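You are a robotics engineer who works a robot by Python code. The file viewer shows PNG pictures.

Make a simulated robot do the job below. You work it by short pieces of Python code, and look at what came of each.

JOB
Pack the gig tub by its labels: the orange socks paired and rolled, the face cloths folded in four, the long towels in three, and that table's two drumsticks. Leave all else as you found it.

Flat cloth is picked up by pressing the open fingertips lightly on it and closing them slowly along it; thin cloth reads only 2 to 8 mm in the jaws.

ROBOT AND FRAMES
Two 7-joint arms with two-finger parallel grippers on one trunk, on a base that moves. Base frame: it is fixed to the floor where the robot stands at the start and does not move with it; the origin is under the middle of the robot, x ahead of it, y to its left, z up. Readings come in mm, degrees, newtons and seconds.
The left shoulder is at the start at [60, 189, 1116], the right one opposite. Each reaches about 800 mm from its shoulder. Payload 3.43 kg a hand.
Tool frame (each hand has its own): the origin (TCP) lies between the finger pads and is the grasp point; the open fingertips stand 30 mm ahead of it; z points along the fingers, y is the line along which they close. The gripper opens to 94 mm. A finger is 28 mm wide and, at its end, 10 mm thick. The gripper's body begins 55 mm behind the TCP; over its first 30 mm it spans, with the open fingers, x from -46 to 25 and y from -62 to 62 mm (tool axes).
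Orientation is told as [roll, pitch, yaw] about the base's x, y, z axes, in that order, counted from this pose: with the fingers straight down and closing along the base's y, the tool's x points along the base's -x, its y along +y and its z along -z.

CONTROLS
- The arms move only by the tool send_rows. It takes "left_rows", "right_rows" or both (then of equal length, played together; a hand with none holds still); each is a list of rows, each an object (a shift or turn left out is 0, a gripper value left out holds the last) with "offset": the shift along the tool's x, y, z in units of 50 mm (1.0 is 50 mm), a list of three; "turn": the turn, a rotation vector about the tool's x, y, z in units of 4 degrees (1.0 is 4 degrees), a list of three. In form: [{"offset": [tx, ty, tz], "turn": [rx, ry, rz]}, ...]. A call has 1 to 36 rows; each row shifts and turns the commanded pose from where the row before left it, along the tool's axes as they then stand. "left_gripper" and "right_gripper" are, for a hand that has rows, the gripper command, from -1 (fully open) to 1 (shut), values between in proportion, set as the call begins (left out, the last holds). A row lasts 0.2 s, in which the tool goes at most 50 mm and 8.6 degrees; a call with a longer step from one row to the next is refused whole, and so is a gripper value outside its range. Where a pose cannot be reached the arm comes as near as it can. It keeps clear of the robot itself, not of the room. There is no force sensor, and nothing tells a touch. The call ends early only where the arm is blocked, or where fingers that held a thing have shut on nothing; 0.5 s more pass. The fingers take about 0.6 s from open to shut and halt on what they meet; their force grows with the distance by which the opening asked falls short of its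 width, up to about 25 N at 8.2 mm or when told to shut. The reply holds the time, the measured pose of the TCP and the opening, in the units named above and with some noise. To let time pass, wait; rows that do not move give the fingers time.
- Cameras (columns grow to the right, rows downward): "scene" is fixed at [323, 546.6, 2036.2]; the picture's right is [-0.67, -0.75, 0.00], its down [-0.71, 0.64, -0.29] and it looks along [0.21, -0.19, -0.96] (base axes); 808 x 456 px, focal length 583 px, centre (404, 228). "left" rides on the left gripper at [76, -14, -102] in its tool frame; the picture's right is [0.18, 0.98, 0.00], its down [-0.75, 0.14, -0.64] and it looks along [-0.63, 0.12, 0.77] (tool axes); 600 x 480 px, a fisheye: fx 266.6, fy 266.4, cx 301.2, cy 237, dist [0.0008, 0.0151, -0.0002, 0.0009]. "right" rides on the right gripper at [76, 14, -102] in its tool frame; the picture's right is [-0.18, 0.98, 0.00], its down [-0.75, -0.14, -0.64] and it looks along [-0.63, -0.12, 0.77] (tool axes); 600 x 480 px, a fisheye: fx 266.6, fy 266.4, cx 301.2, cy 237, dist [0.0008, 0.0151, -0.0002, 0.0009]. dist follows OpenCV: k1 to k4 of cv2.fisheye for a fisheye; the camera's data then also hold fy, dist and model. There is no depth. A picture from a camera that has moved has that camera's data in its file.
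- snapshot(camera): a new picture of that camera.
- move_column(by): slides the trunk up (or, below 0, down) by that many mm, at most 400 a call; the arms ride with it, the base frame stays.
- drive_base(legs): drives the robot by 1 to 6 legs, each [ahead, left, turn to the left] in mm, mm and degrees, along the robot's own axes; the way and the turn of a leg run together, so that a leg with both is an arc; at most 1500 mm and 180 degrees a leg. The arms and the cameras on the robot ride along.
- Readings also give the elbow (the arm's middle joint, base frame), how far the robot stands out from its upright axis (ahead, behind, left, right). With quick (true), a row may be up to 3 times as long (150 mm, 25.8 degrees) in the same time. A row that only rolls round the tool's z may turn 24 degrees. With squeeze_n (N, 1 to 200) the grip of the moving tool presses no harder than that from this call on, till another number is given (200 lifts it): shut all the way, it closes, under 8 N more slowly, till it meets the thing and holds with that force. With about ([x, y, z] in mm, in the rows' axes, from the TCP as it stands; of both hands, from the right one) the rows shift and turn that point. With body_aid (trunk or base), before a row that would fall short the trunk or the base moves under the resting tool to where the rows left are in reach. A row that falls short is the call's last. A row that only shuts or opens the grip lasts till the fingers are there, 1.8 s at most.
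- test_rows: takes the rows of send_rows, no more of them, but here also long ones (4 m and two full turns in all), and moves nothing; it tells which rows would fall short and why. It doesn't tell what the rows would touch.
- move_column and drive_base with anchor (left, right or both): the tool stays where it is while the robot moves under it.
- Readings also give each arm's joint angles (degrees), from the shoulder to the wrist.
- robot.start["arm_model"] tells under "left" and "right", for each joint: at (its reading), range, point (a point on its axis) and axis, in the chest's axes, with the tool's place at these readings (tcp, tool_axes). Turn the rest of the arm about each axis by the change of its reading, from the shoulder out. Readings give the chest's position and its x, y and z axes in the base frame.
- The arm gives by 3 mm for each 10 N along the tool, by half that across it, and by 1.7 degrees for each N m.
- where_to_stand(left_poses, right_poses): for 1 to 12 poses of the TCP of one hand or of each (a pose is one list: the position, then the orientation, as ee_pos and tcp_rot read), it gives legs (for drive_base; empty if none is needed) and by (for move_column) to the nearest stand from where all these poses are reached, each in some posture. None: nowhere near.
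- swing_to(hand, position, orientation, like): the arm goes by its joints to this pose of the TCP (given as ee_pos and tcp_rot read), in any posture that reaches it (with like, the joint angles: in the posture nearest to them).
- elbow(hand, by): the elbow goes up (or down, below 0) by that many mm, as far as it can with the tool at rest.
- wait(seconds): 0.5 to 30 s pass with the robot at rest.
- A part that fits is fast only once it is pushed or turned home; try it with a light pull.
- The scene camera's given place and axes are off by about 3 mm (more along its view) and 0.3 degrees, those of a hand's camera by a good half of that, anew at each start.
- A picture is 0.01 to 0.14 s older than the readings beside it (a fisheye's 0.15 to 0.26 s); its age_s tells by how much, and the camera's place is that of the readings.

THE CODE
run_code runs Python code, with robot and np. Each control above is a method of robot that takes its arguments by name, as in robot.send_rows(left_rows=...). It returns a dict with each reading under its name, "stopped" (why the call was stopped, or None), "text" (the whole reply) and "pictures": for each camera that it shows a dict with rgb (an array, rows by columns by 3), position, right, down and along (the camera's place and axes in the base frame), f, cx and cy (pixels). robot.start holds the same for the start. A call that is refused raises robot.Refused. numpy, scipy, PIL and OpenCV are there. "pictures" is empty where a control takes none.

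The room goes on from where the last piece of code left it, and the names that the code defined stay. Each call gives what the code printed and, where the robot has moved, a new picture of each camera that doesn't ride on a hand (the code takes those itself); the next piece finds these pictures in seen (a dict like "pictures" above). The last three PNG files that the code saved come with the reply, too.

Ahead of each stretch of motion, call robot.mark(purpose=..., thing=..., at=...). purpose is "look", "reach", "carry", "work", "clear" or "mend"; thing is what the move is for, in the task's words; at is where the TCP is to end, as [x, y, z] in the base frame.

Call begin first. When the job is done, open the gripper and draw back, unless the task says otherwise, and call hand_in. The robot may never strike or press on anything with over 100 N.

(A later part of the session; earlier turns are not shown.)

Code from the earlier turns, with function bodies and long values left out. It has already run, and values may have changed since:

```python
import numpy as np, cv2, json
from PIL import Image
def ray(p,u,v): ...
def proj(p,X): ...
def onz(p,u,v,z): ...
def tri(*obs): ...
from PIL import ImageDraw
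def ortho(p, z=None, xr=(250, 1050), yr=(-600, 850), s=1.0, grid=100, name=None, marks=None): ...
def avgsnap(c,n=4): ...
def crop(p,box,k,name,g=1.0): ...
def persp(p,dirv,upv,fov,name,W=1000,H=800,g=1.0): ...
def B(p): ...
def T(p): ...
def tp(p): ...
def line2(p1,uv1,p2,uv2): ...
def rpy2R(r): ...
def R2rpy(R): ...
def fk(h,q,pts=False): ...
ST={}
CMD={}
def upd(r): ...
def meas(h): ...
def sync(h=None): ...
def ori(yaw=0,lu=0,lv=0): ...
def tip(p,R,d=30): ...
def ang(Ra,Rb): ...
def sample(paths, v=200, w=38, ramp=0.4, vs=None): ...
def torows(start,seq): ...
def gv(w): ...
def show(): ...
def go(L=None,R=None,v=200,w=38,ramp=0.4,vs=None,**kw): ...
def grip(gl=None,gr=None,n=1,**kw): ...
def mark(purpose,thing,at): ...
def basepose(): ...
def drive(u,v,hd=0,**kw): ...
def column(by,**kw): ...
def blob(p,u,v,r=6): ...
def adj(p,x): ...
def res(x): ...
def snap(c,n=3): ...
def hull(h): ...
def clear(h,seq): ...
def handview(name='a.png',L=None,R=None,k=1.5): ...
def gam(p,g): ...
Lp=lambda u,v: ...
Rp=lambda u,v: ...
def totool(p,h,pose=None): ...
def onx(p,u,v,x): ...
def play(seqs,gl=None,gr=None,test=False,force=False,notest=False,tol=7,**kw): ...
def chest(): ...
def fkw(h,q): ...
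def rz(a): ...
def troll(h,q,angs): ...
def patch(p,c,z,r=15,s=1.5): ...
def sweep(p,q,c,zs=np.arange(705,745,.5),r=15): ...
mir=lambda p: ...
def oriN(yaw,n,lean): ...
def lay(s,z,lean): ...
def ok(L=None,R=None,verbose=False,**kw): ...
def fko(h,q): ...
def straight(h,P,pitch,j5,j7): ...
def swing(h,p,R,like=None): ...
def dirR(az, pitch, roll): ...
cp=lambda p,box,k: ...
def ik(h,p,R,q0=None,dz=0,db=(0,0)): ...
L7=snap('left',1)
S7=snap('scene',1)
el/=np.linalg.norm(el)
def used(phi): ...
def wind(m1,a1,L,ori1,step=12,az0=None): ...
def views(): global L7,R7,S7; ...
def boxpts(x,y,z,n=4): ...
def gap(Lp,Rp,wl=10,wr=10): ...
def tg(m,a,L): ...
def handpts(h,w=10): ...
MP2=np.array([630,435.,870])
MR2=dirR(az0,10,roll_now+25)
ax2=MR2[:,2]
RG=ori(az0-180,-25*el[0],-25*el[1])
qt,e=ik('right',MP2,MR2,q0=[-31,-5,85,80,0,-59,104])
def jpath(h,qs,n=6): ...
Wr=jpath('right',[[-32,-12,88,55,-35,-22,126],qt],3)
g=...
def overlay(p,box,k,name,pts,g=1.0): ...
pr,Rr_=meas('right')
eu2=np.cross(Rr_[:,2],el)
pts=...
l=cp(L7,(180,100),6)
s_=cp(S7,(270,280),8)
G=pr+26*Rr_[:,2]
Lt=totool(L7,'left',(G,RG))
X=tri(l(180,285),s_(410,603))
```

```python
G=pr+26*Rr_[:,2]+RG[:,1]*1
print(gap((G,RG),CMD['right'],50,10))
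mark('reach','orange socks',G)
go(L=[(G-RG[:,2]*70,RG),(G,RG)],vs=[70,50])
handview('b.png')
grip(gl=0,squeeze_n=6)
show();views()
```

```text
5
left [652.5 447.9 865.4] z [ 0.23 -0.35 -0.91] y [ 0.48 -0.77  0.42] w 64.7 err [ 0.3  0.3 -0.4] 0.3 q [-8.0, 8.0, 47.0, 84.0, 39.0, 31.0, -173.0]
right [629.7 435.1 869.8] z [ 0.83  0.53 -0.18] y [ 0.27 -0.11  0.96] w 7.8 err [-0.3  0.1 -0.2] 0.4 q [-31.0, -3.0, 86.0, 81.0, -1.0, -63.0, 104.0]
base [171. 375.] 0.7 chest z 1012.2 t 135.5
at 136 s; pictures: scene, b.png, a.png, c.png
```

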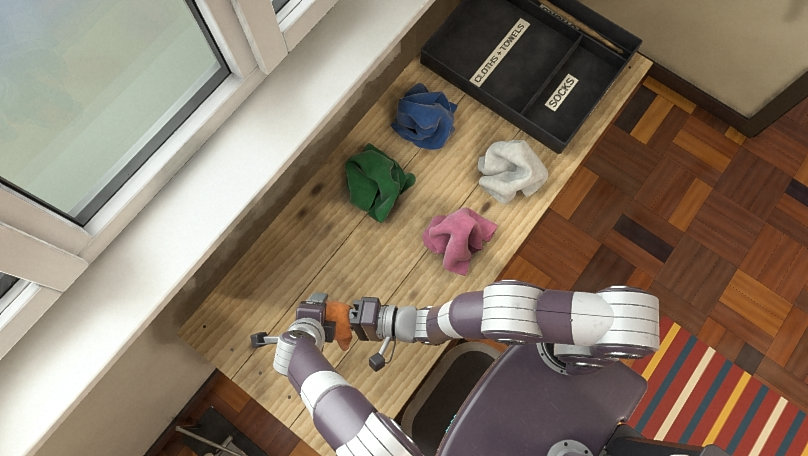

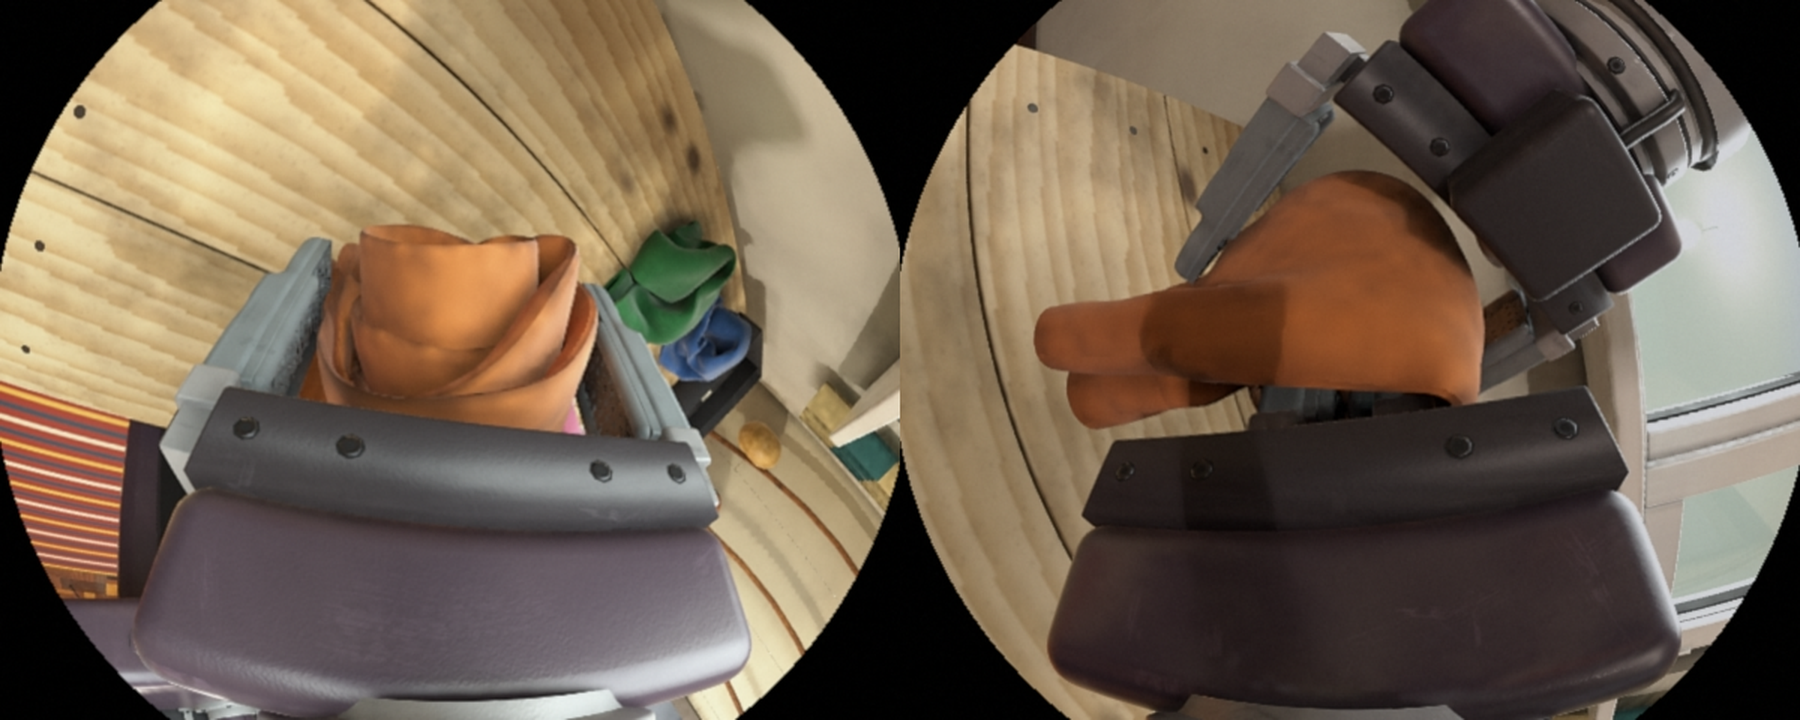

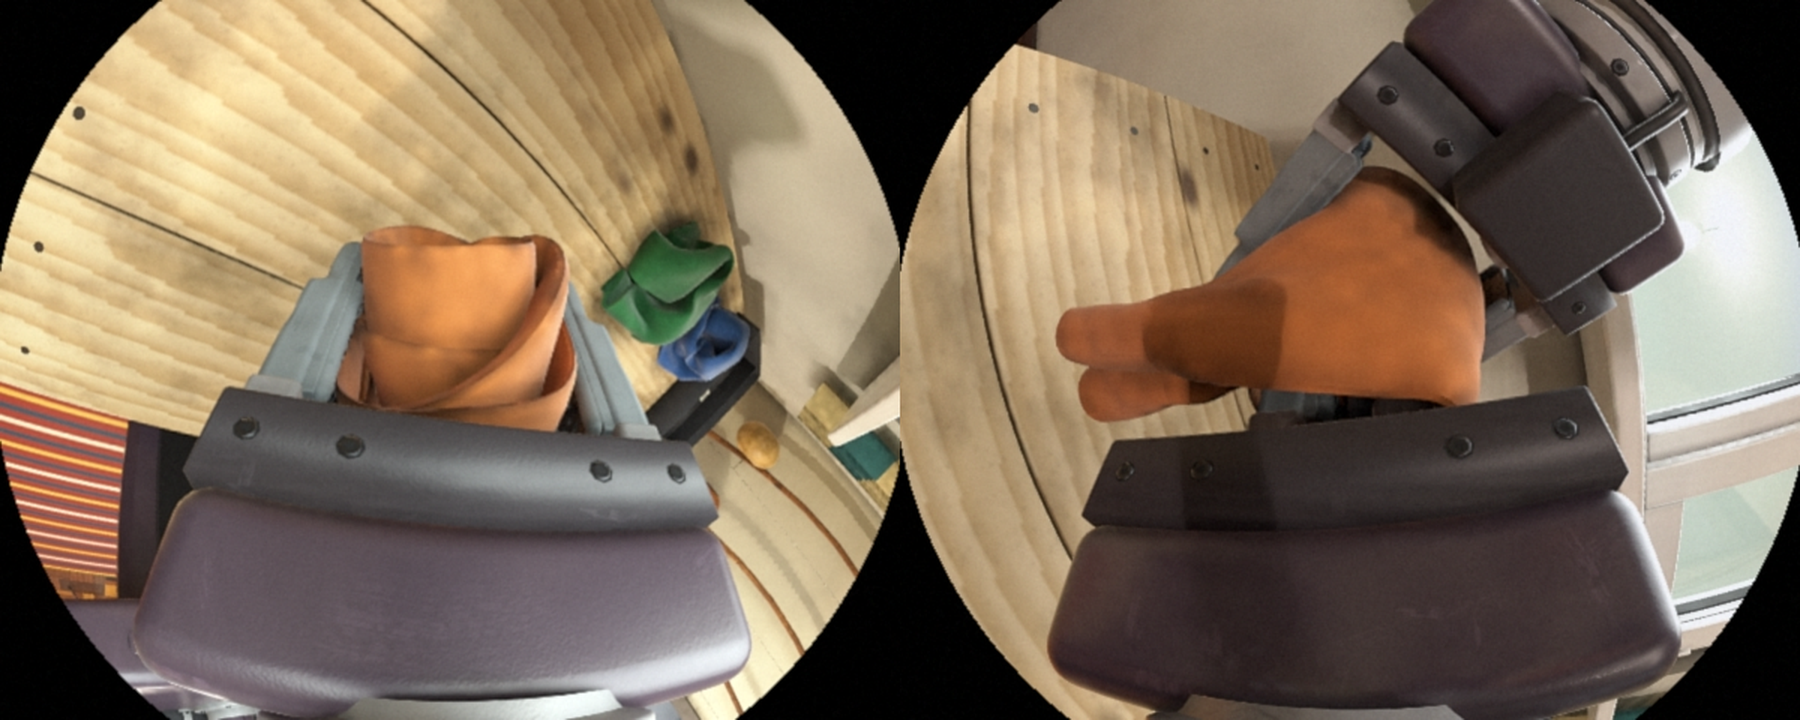

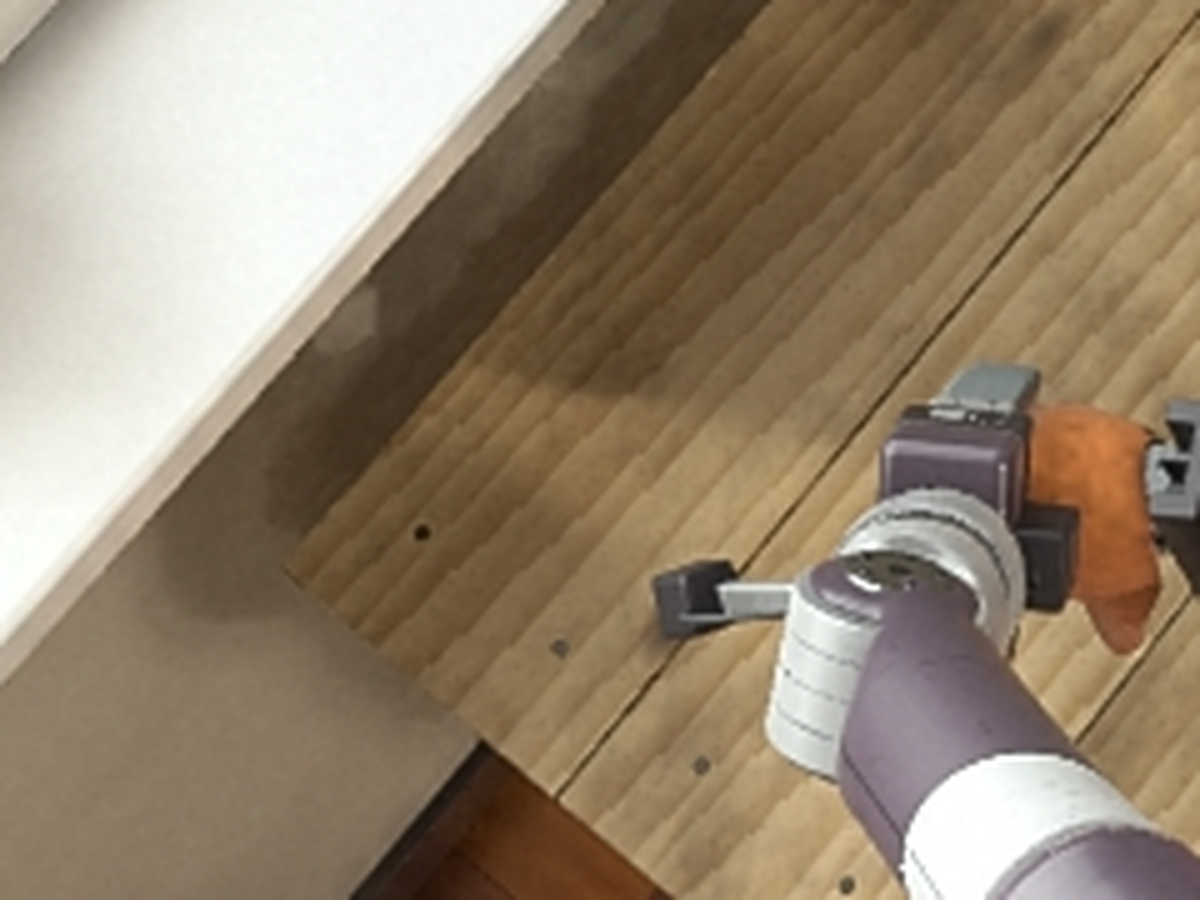

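```python
mark('clear','orange socks',MP2-100*ax2)
grip(gr=14);print(ST['left_grip_width'],ST['right_grip_width'])
grip(gr=10.5);print(ST['left_grip_width'],ST['right_grip_width'])
go(R=[(MP2-18*ax2,MR2)],v=25)
show();views()
```

```text
65.4 11.8
63.4 8.5
left [652.7 447.4 865.5] z [ 0.22 -0.35 -0.91] y [ 0.48 -0.77  0.42] w 55.6 err [ 0.5 -0.2 -0.3] 0.3 q [-8.0, 8.0, 48.0, 82.0, 39.0, 31.0, -173.0]
right [614.5 427.1 872. ] z [ 0.83  0.52 -0.18] y [ 0.27 -0.11  0.96] w 8.8 err [-0.5  1.5 -1.1] 0.3 q [-32.0, -3.0, 84.0, 86.0, 0.0, -67.0, 104.0]
base [171. 375.] 0.7 chest z 1015.2 t 140.3
at 142 s; pictures: scene, a.png, c.png
```

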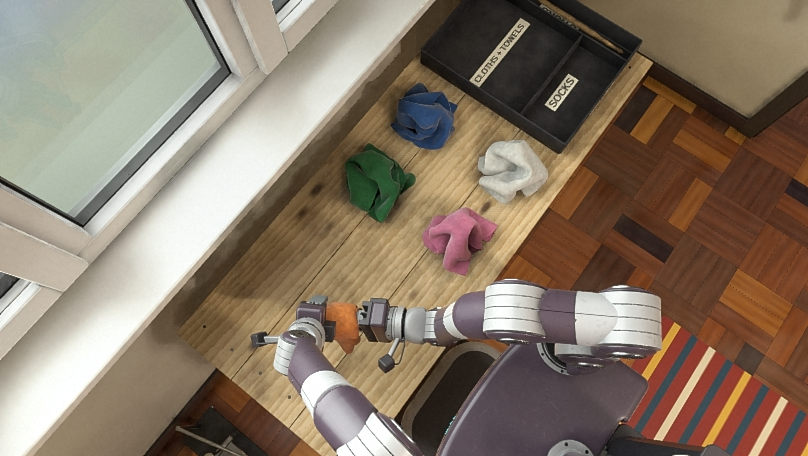

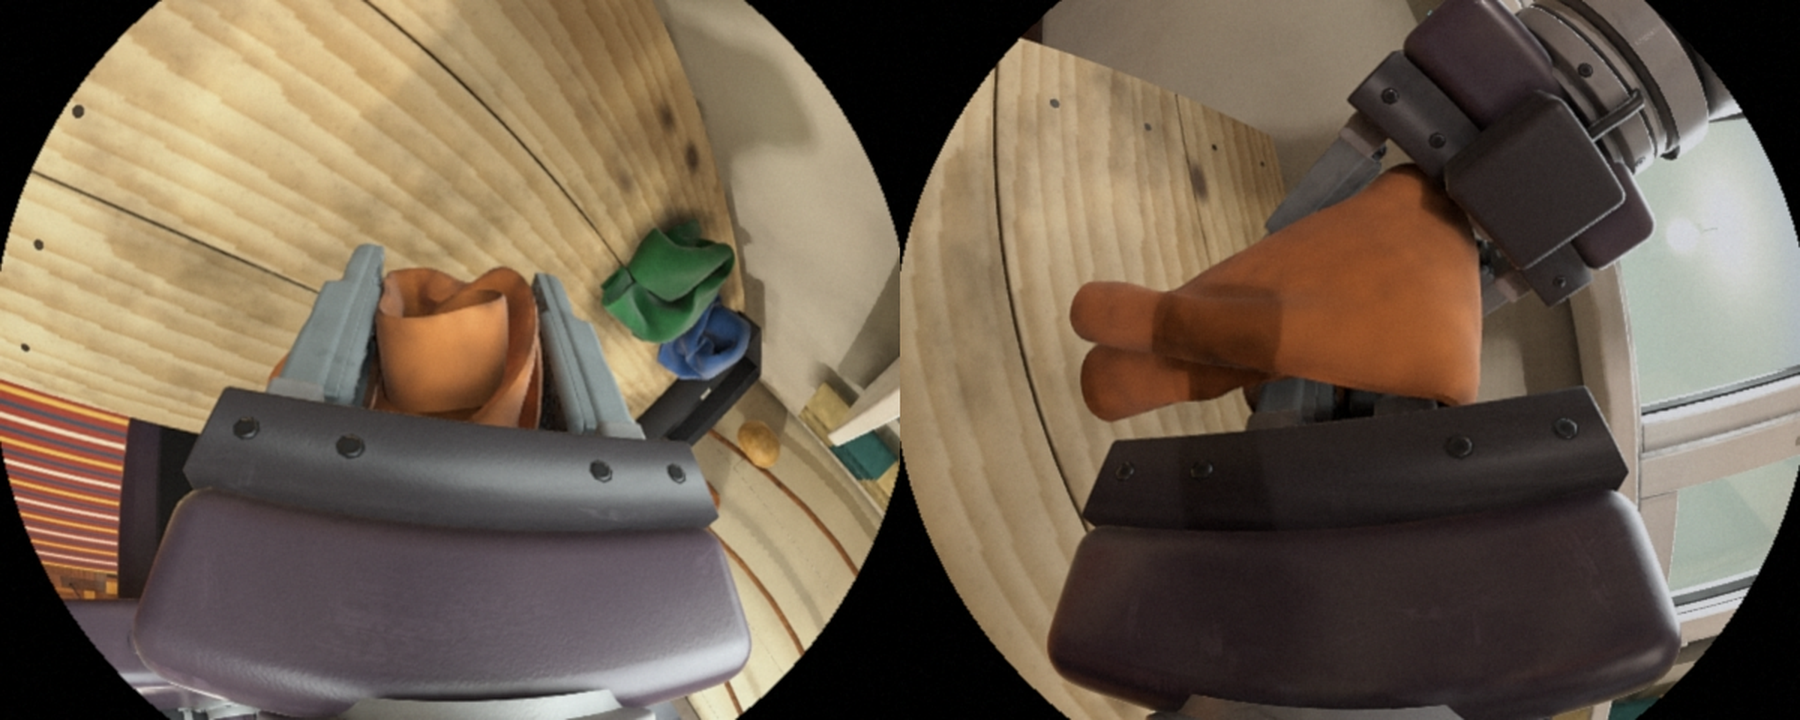

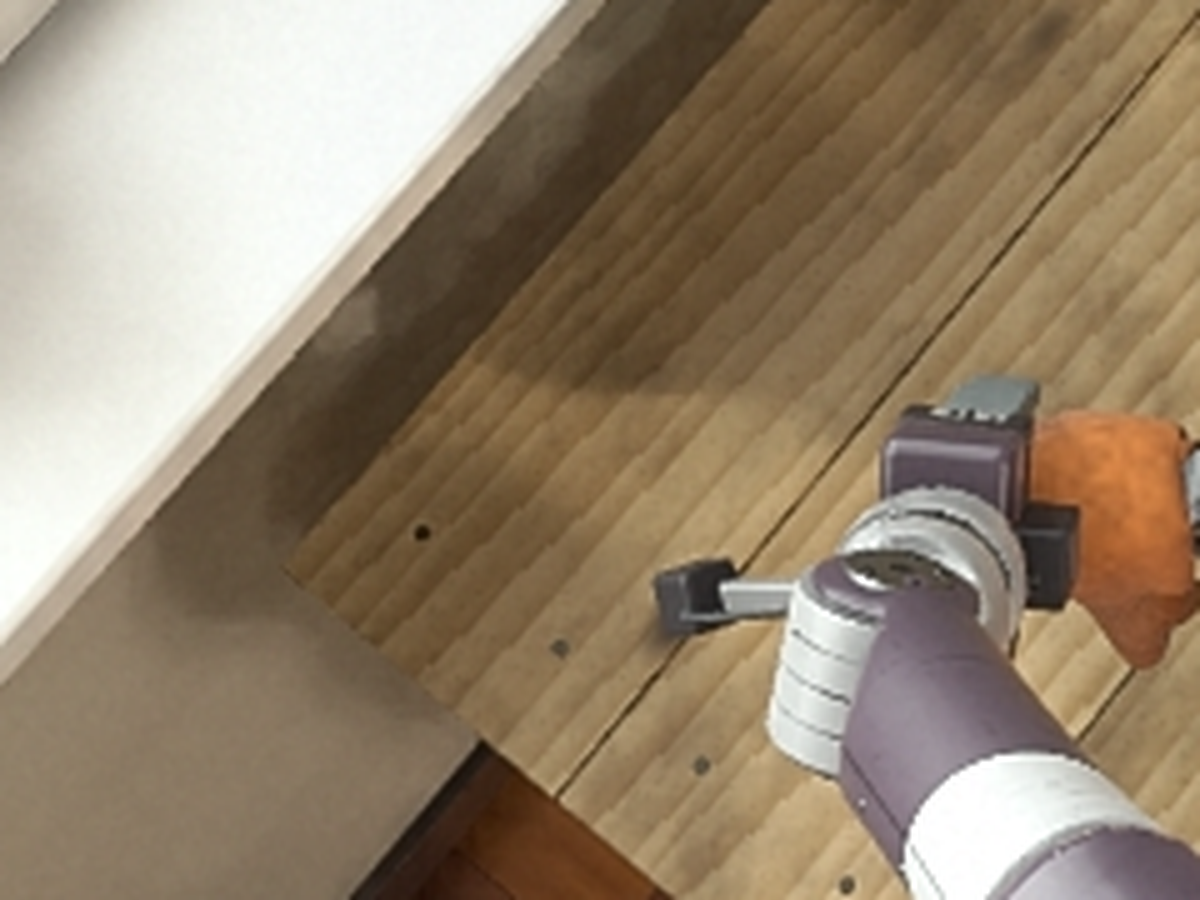

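```python
mark('clear','orange socks',MP2-100*ax2)
grip(gl=0,squeeze_n=25);print(ST['left_grip_width'],ST['right_grip_width'])
handview('b.png')
grip(gr=24);print(ST['left_grip_width'],ST['right_grip_width'])
show();views()
```

```text
11.6 10.1
OFF time: 150.7
left_ee_pos: [562.5, 563.0, 869.3]
left_tcp_rot: [25.0, 0.1, -136.8]
left_grip_width: 11.8
left_joint angles: [-7.4, 8.4, 47.9, 81.2, 38.2, 31.7, -171.7]
left_elbow: [294.0, 610.9, 1232.0]
right_ee_pos: [518.6, 531.9, 868.9]
right_tcp_rot: [78.6, 13.3, -49.1]
right_grip_width: 16.5
right_joint angles: [-31.2, -4.0, 84.3, 87.6, -1.1, -66.9, 103.8]
right_elbow: [305.1, 332.0, 1166.1]
right joints allow a turn about the tool's z of: [60.0, -270.0]
trunk travel left (down, up): [-584.0, 406.0]
robot x, y, heading: [97.4, 400.6, 11.5]
stands out: [550.0, 260.0, 260.0, 280.0]
chest posit
left [658.  447.6 869.3] z [ 0.23 -0.36 -0.91] y [ 0.49 -0.77  0.42] w 11.8 err [5.9 0.  3.5] 0.4 q [-7.0, 8.0, 48.0, 81.0, 38.0, 32.0, -172.0]
right [609.1 425.3 868.9] z [ 0.83  0.53 -0.19] y [ 0.28 -0.1   0.95] w 16.5 err [-5.9 -0.3 -4.2] 1.3 q [-31.0, -4.0, 84.0, 88.0, -1.0, -67.0, 104.0]
base [171. 375.] 0.7 chest z 1015.2 t 150.7
Traceback (most recent call last):
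  File "code67", line 4, in <module>
    grip(gr=24);print(ST['left_grip_width'],ST['right_grip_width'])
    ~~~~^^^^^^^
  File "code7", line 87, in grip
    return play(seqs,gl=gl,gr=gr,**kw)
  File "code23", line 24, in play
    print('OFF',r['text'][:600]);show();sync();raise Exception('off')
                                               ^^^^^^^^^^^^^^^^^^^^^^
Exception: off
at 151 s; pictures: scene, b.png
```

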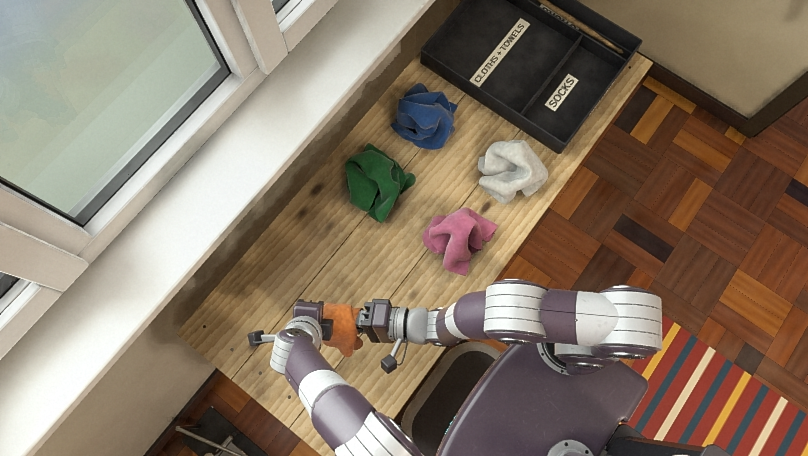

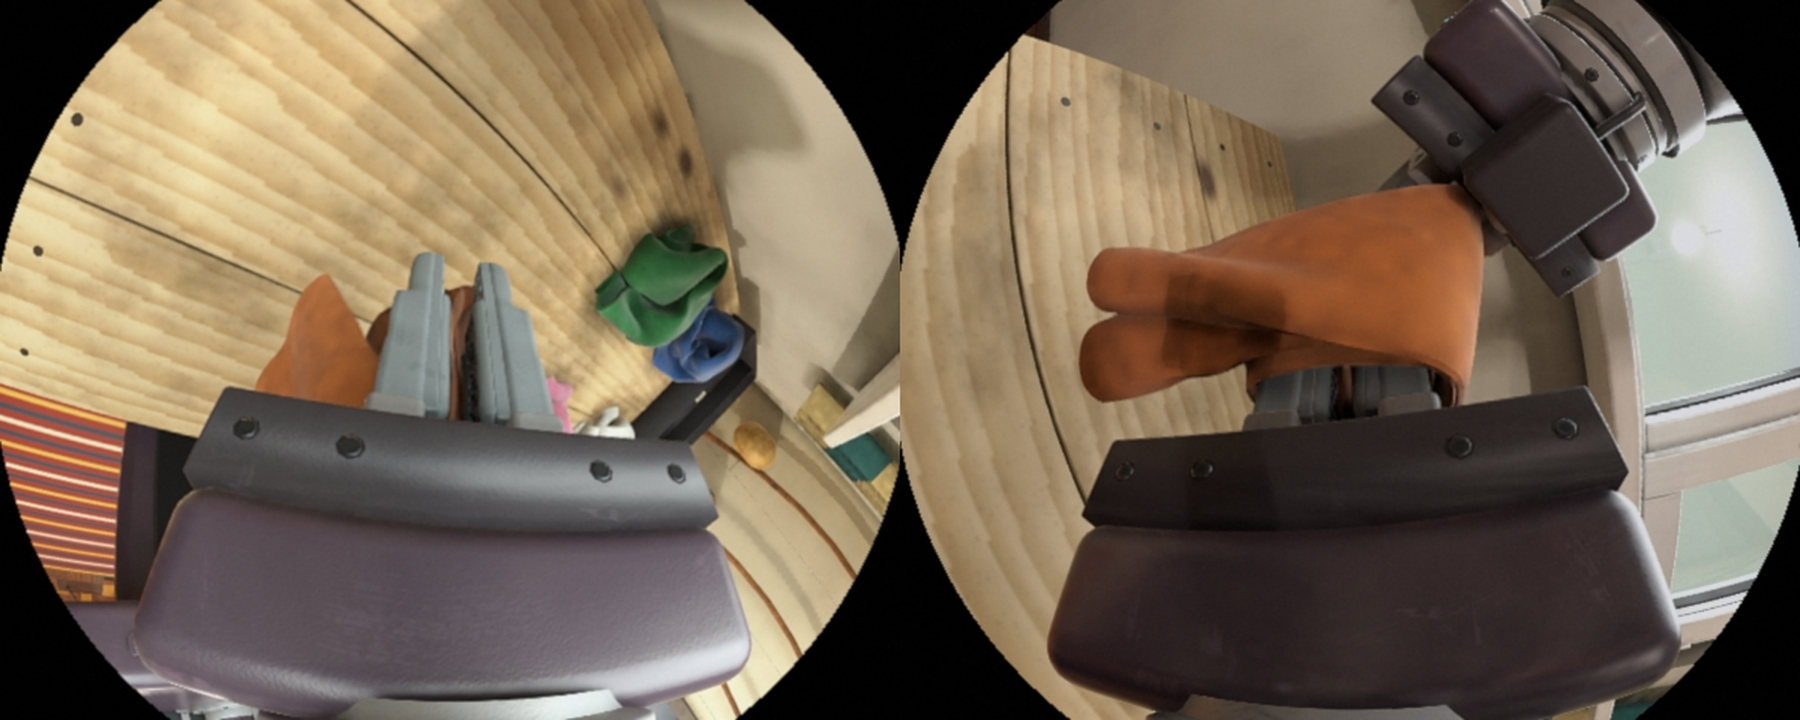

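```python
CMD['left']=(G,RG);CMD['right']=(MP2-18*ax2,MR2)
go(R=[(MP2-50*ax2,MR2)],v=25,gr=11.5,tol=14)
show();views()
```

```text
left [651.2 446.  865.5] z [ 0.22 -0.36 -0.91] y [ 0.48 -0.77  0.42] w 10.9 err [-1.  -1.6 -0.3] 0.5 q [-8.0, 8.0, 49.0, 82.0, 38.0, 31.0, -172.0]
right [590.2 411.6 877.9] z [ 0.83  0.53 -0.18] y [ 0.28 -0.1   0.95] w 9.8 err [ 1.9  2.7 -0.8] 0.9 q [-31.0, -9.0, 85.0, 94.0, -1.0, -70.0, 104.0]
base [171. 375.] 0.7 chest z 1015.2 t 156.8
at 157 s; pictures: scene, a.png, c.png
```

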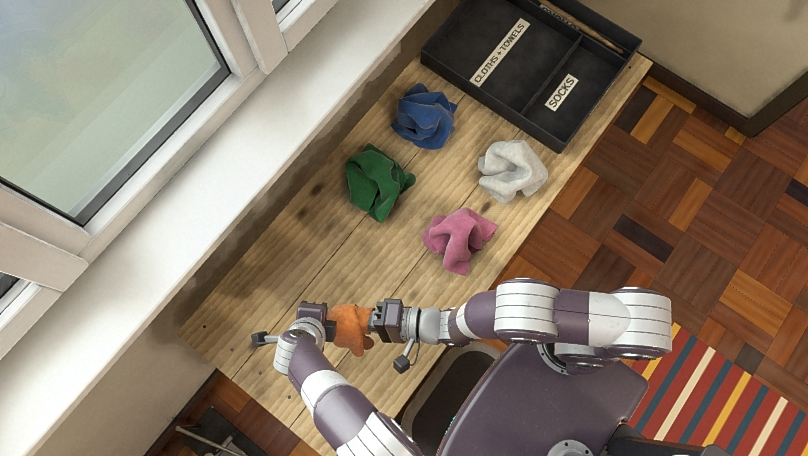

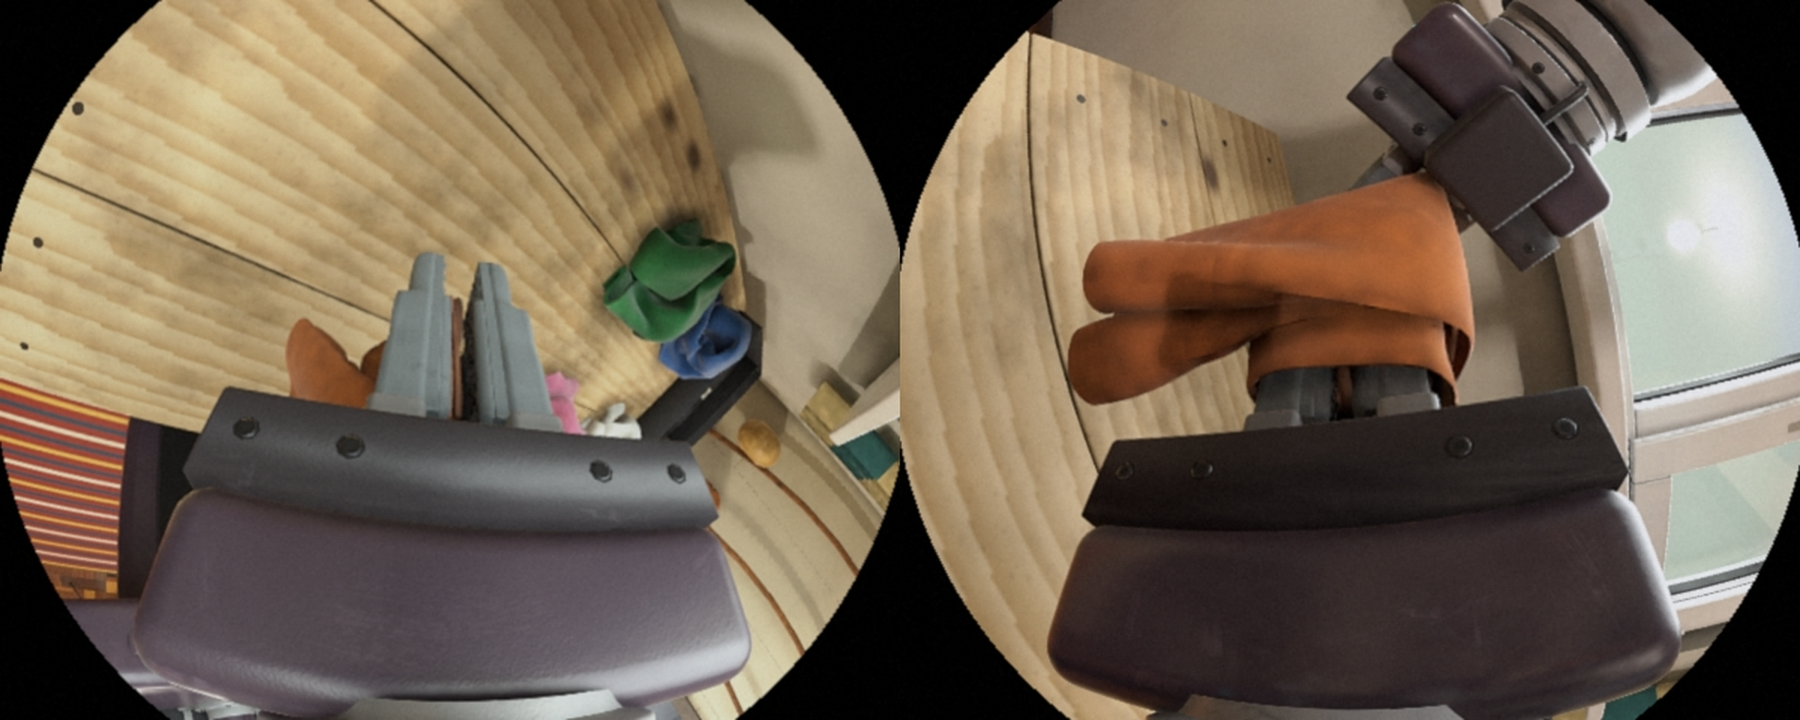

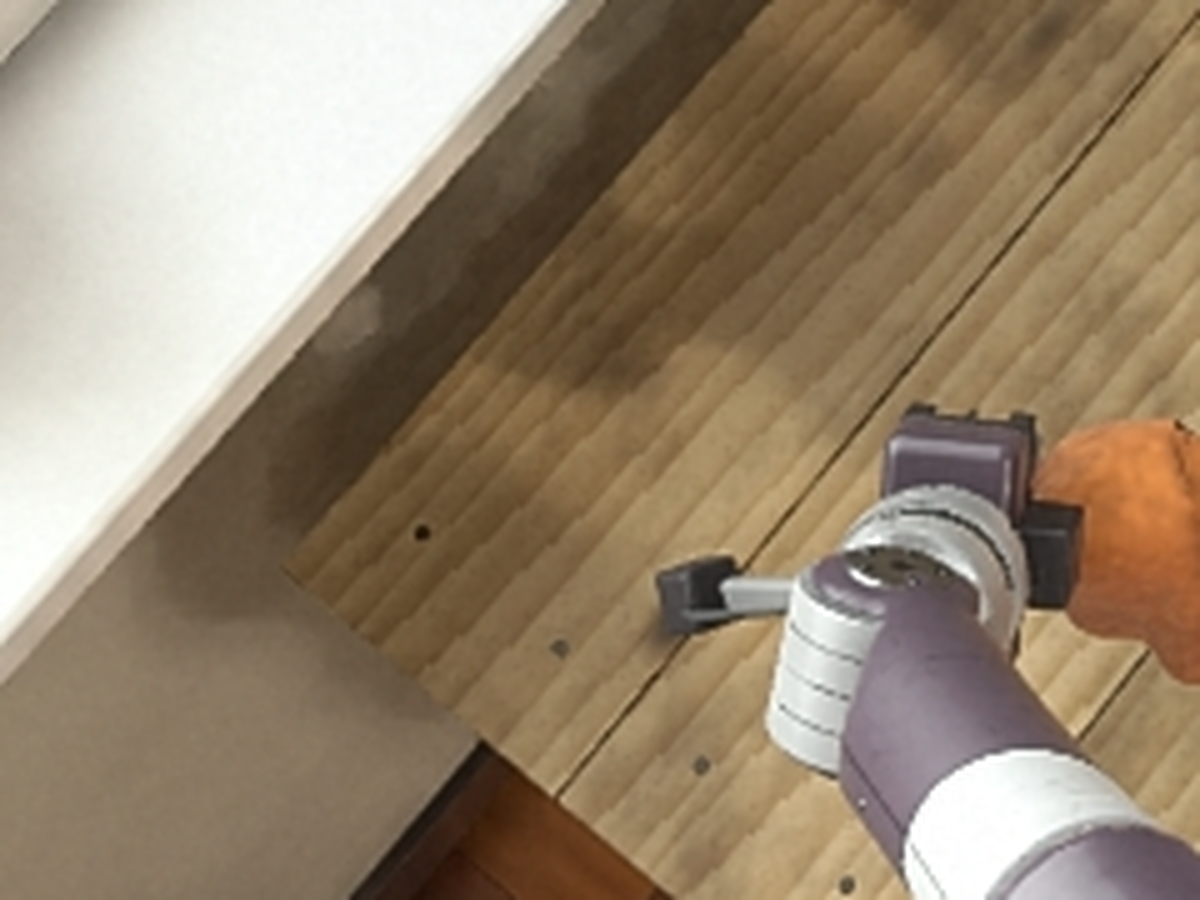

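```python
MR3=MR2@rz(-55)
go(R=[(MP2-40*ax2,MR3)],v=25,w=30,gr=16,tol=14)
show();views()
```

```text
left [652.3 448.2 865.4] z [ 0.22 -0.36 -0.91] y [ 0.48 -0.77  0.42] w 10.7 err [ 0.2  0.6 -0.4] 0.4 q [-7.0, 7.0, 51.0, 80.0, 39.0, 32.0, -173.0]
right [596.8 413.9 876.3] z [ 0.84  0.52 -0.18] y [-0.23  0.63  0.74] w 14.8 err [ 0.2 -0.2 -0.6] 0.5 q [-31.0, -3.0, 81.0, 94.0, 0.0, -72.0, 49.0]
base [171. 375.] 0.7 chest z 1018.9 t 160.0
at 160 s; pictures: scene, a.png, c.png
```

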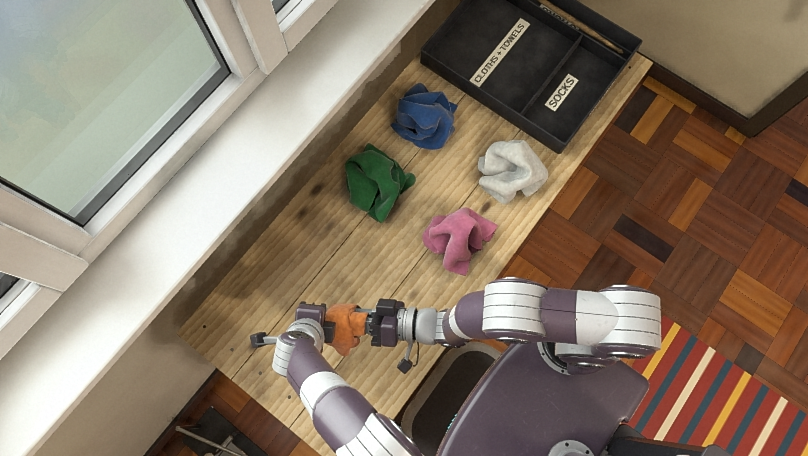

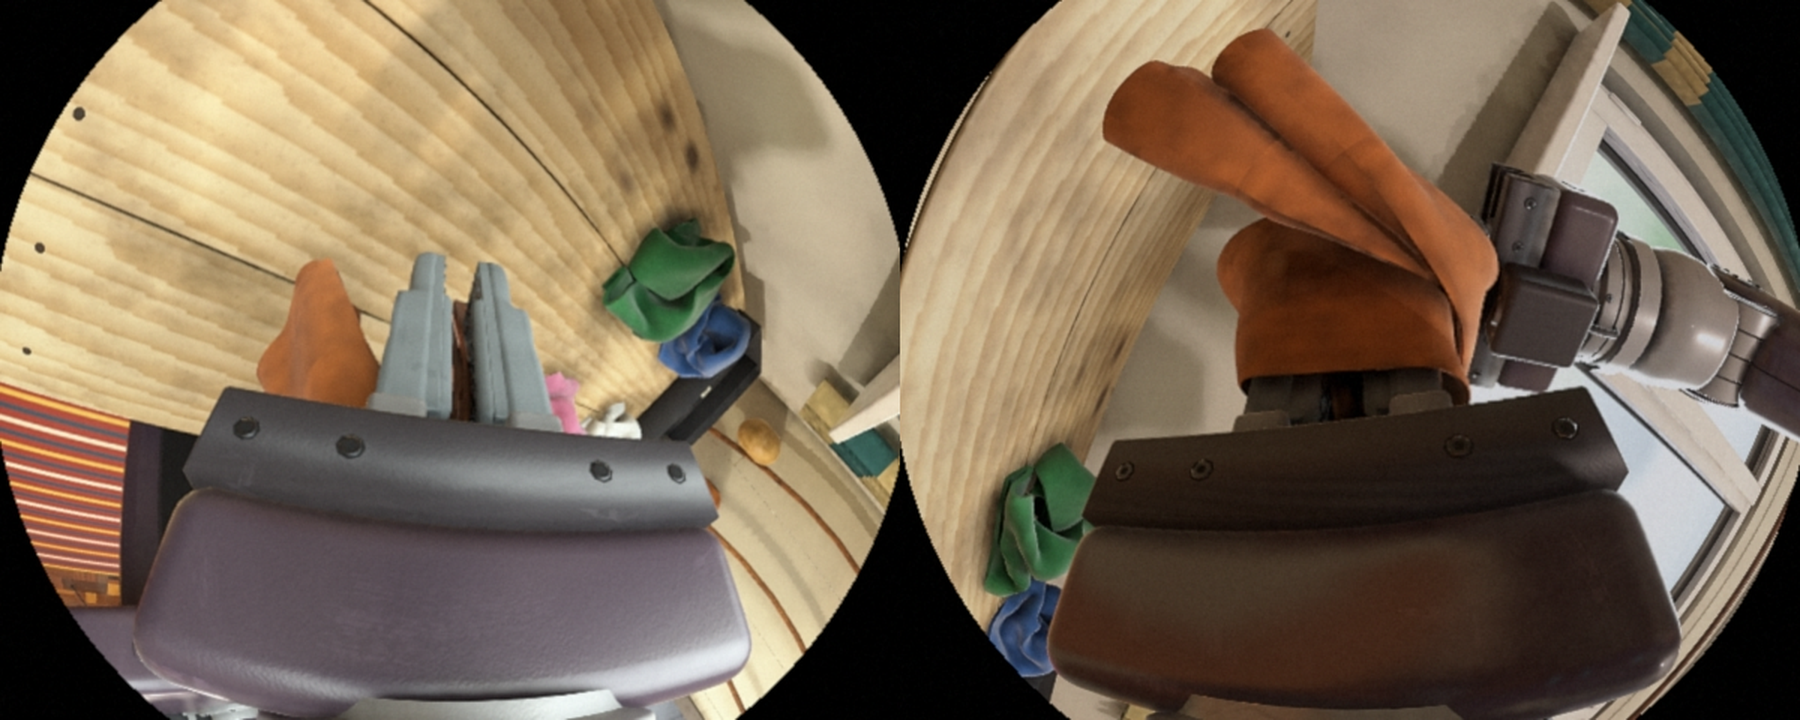

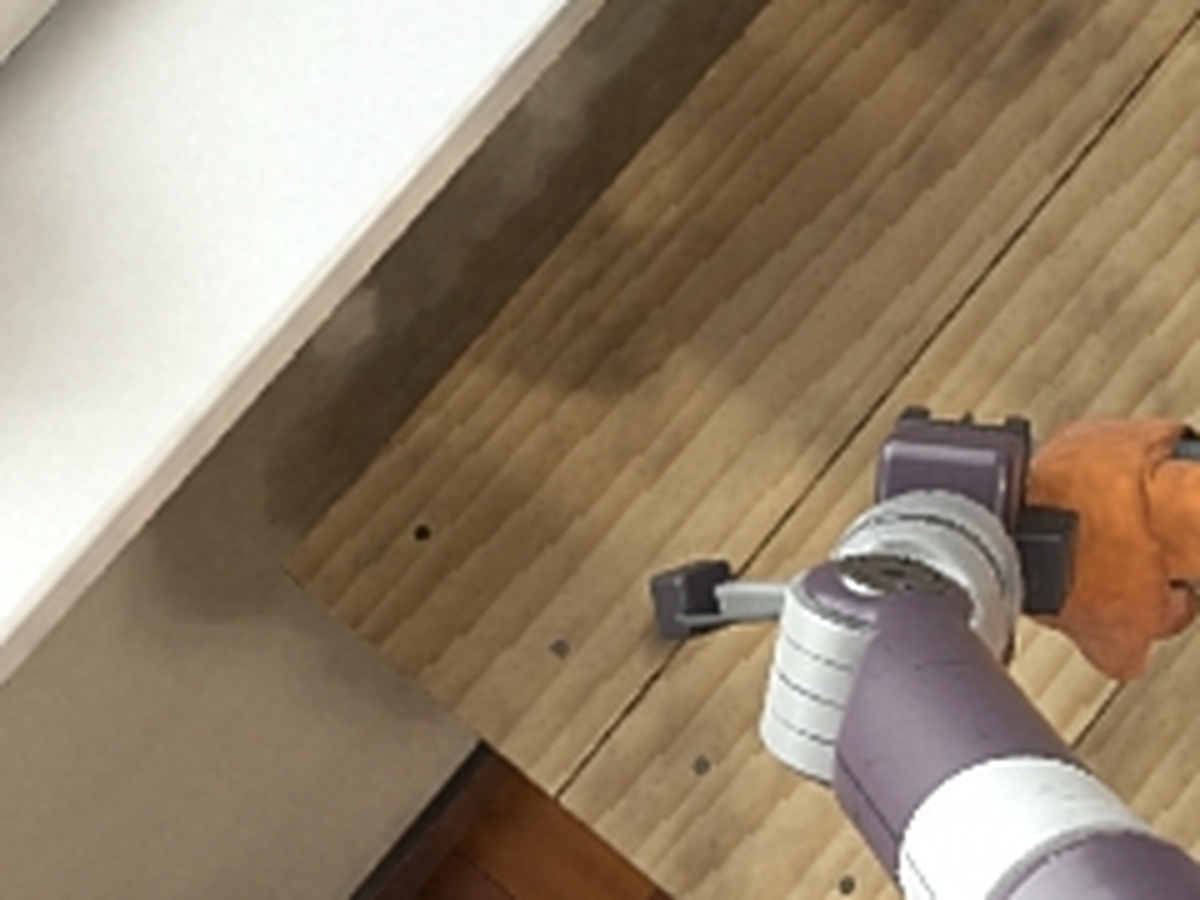

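```python
grip(gr=11.8,tol=14);print(ST['right_grip_width'])
go(R=[(MP2-60*ax2,MR3)],v=25,tol=14)
show();views()
```

```text
11.6
left [652.5 448.  864.9] z [ 0.22 -0.36 -0.91] y [ 0.48 -0.77  0.42] w 10.1 err [ 0.3  0.4 -0.9] 0.4 q [-7.0, 7.0, 51.0, 80.0, 39.0, 32.0, -173.0]
right [580.5 404.2 880.7] z [ 0.84  0.52 -0.18] y [-0.23  0.63  0.74] w 11.8 err [0.6 0.5 0.3] 0.5 q [-31.0, -6.0, 82.0, 99.0, 0.0, -74.0, 49.0]
base [171. 375.] 0.7 chest z 1018.9 t 162.9
at 166 s; pictures: scene, a.png, c.png
```

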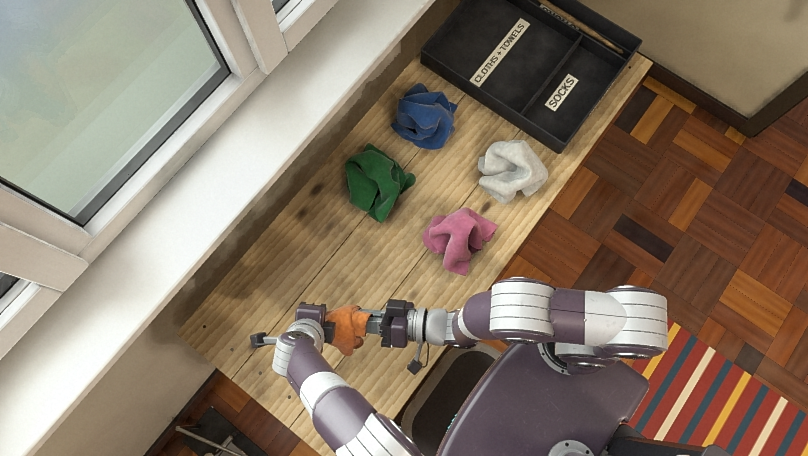

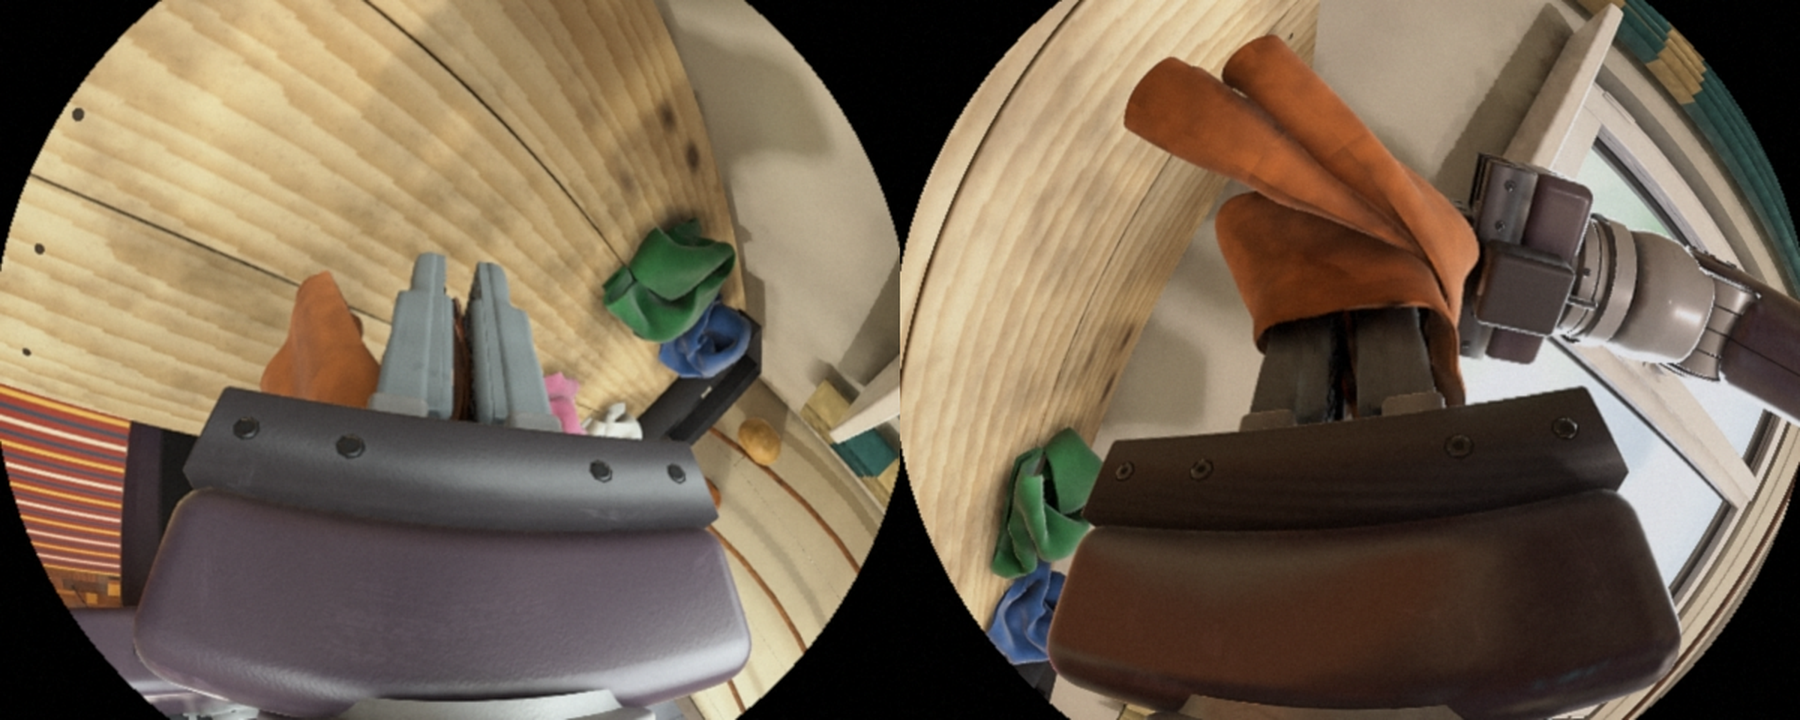

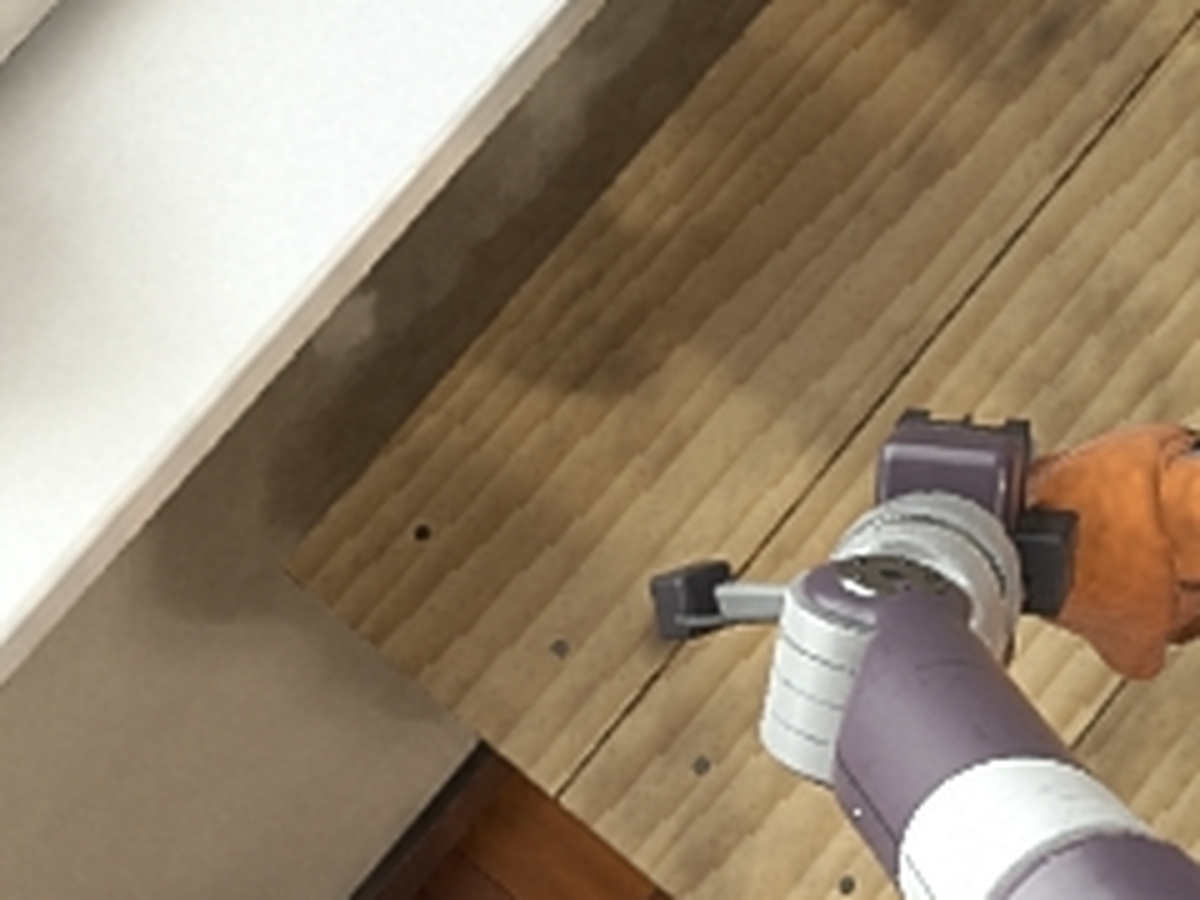

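```python
mark('mend','orange socks',G-RG[:,2]*95)
grip(gr=0,squeeze_n=25,tol=14);print(ST['right_grip_width'])
grip(gl=80,tol=14)
G2=G-38*ax2
go(L=[(G-RG[:,2]*50,RG),(G2-RG[:,2]*100+15*ax2,RG)],v=70,gl=94)
show();views()
```

```text
7.8
left [609.9 472.  959.7] z [ 0.22 -0.36 -0.91] y [ 0.48 -0.77  0.42] w 93.7 err [-0.6  0.6 -0.7] 0.4 q [-4.0, -9.0, 45.0, 91.0, 31.0, 42.0, -166.0]
right [579.2 403.4 880.3] z [ 0.84  0.52 -0.17] y [-0.24  0.63  0.74] w 7.8 err [-0.8 -0.2 -0.1] 0.3 q [-31.0, -6.0, 82.0, 99.0, 0.0, -75.0, 49.0]
base [171. 375.] 0.7 chest z 1018.9 t 171.7
at 172 s; pictures: scene, a.png, c.png
```

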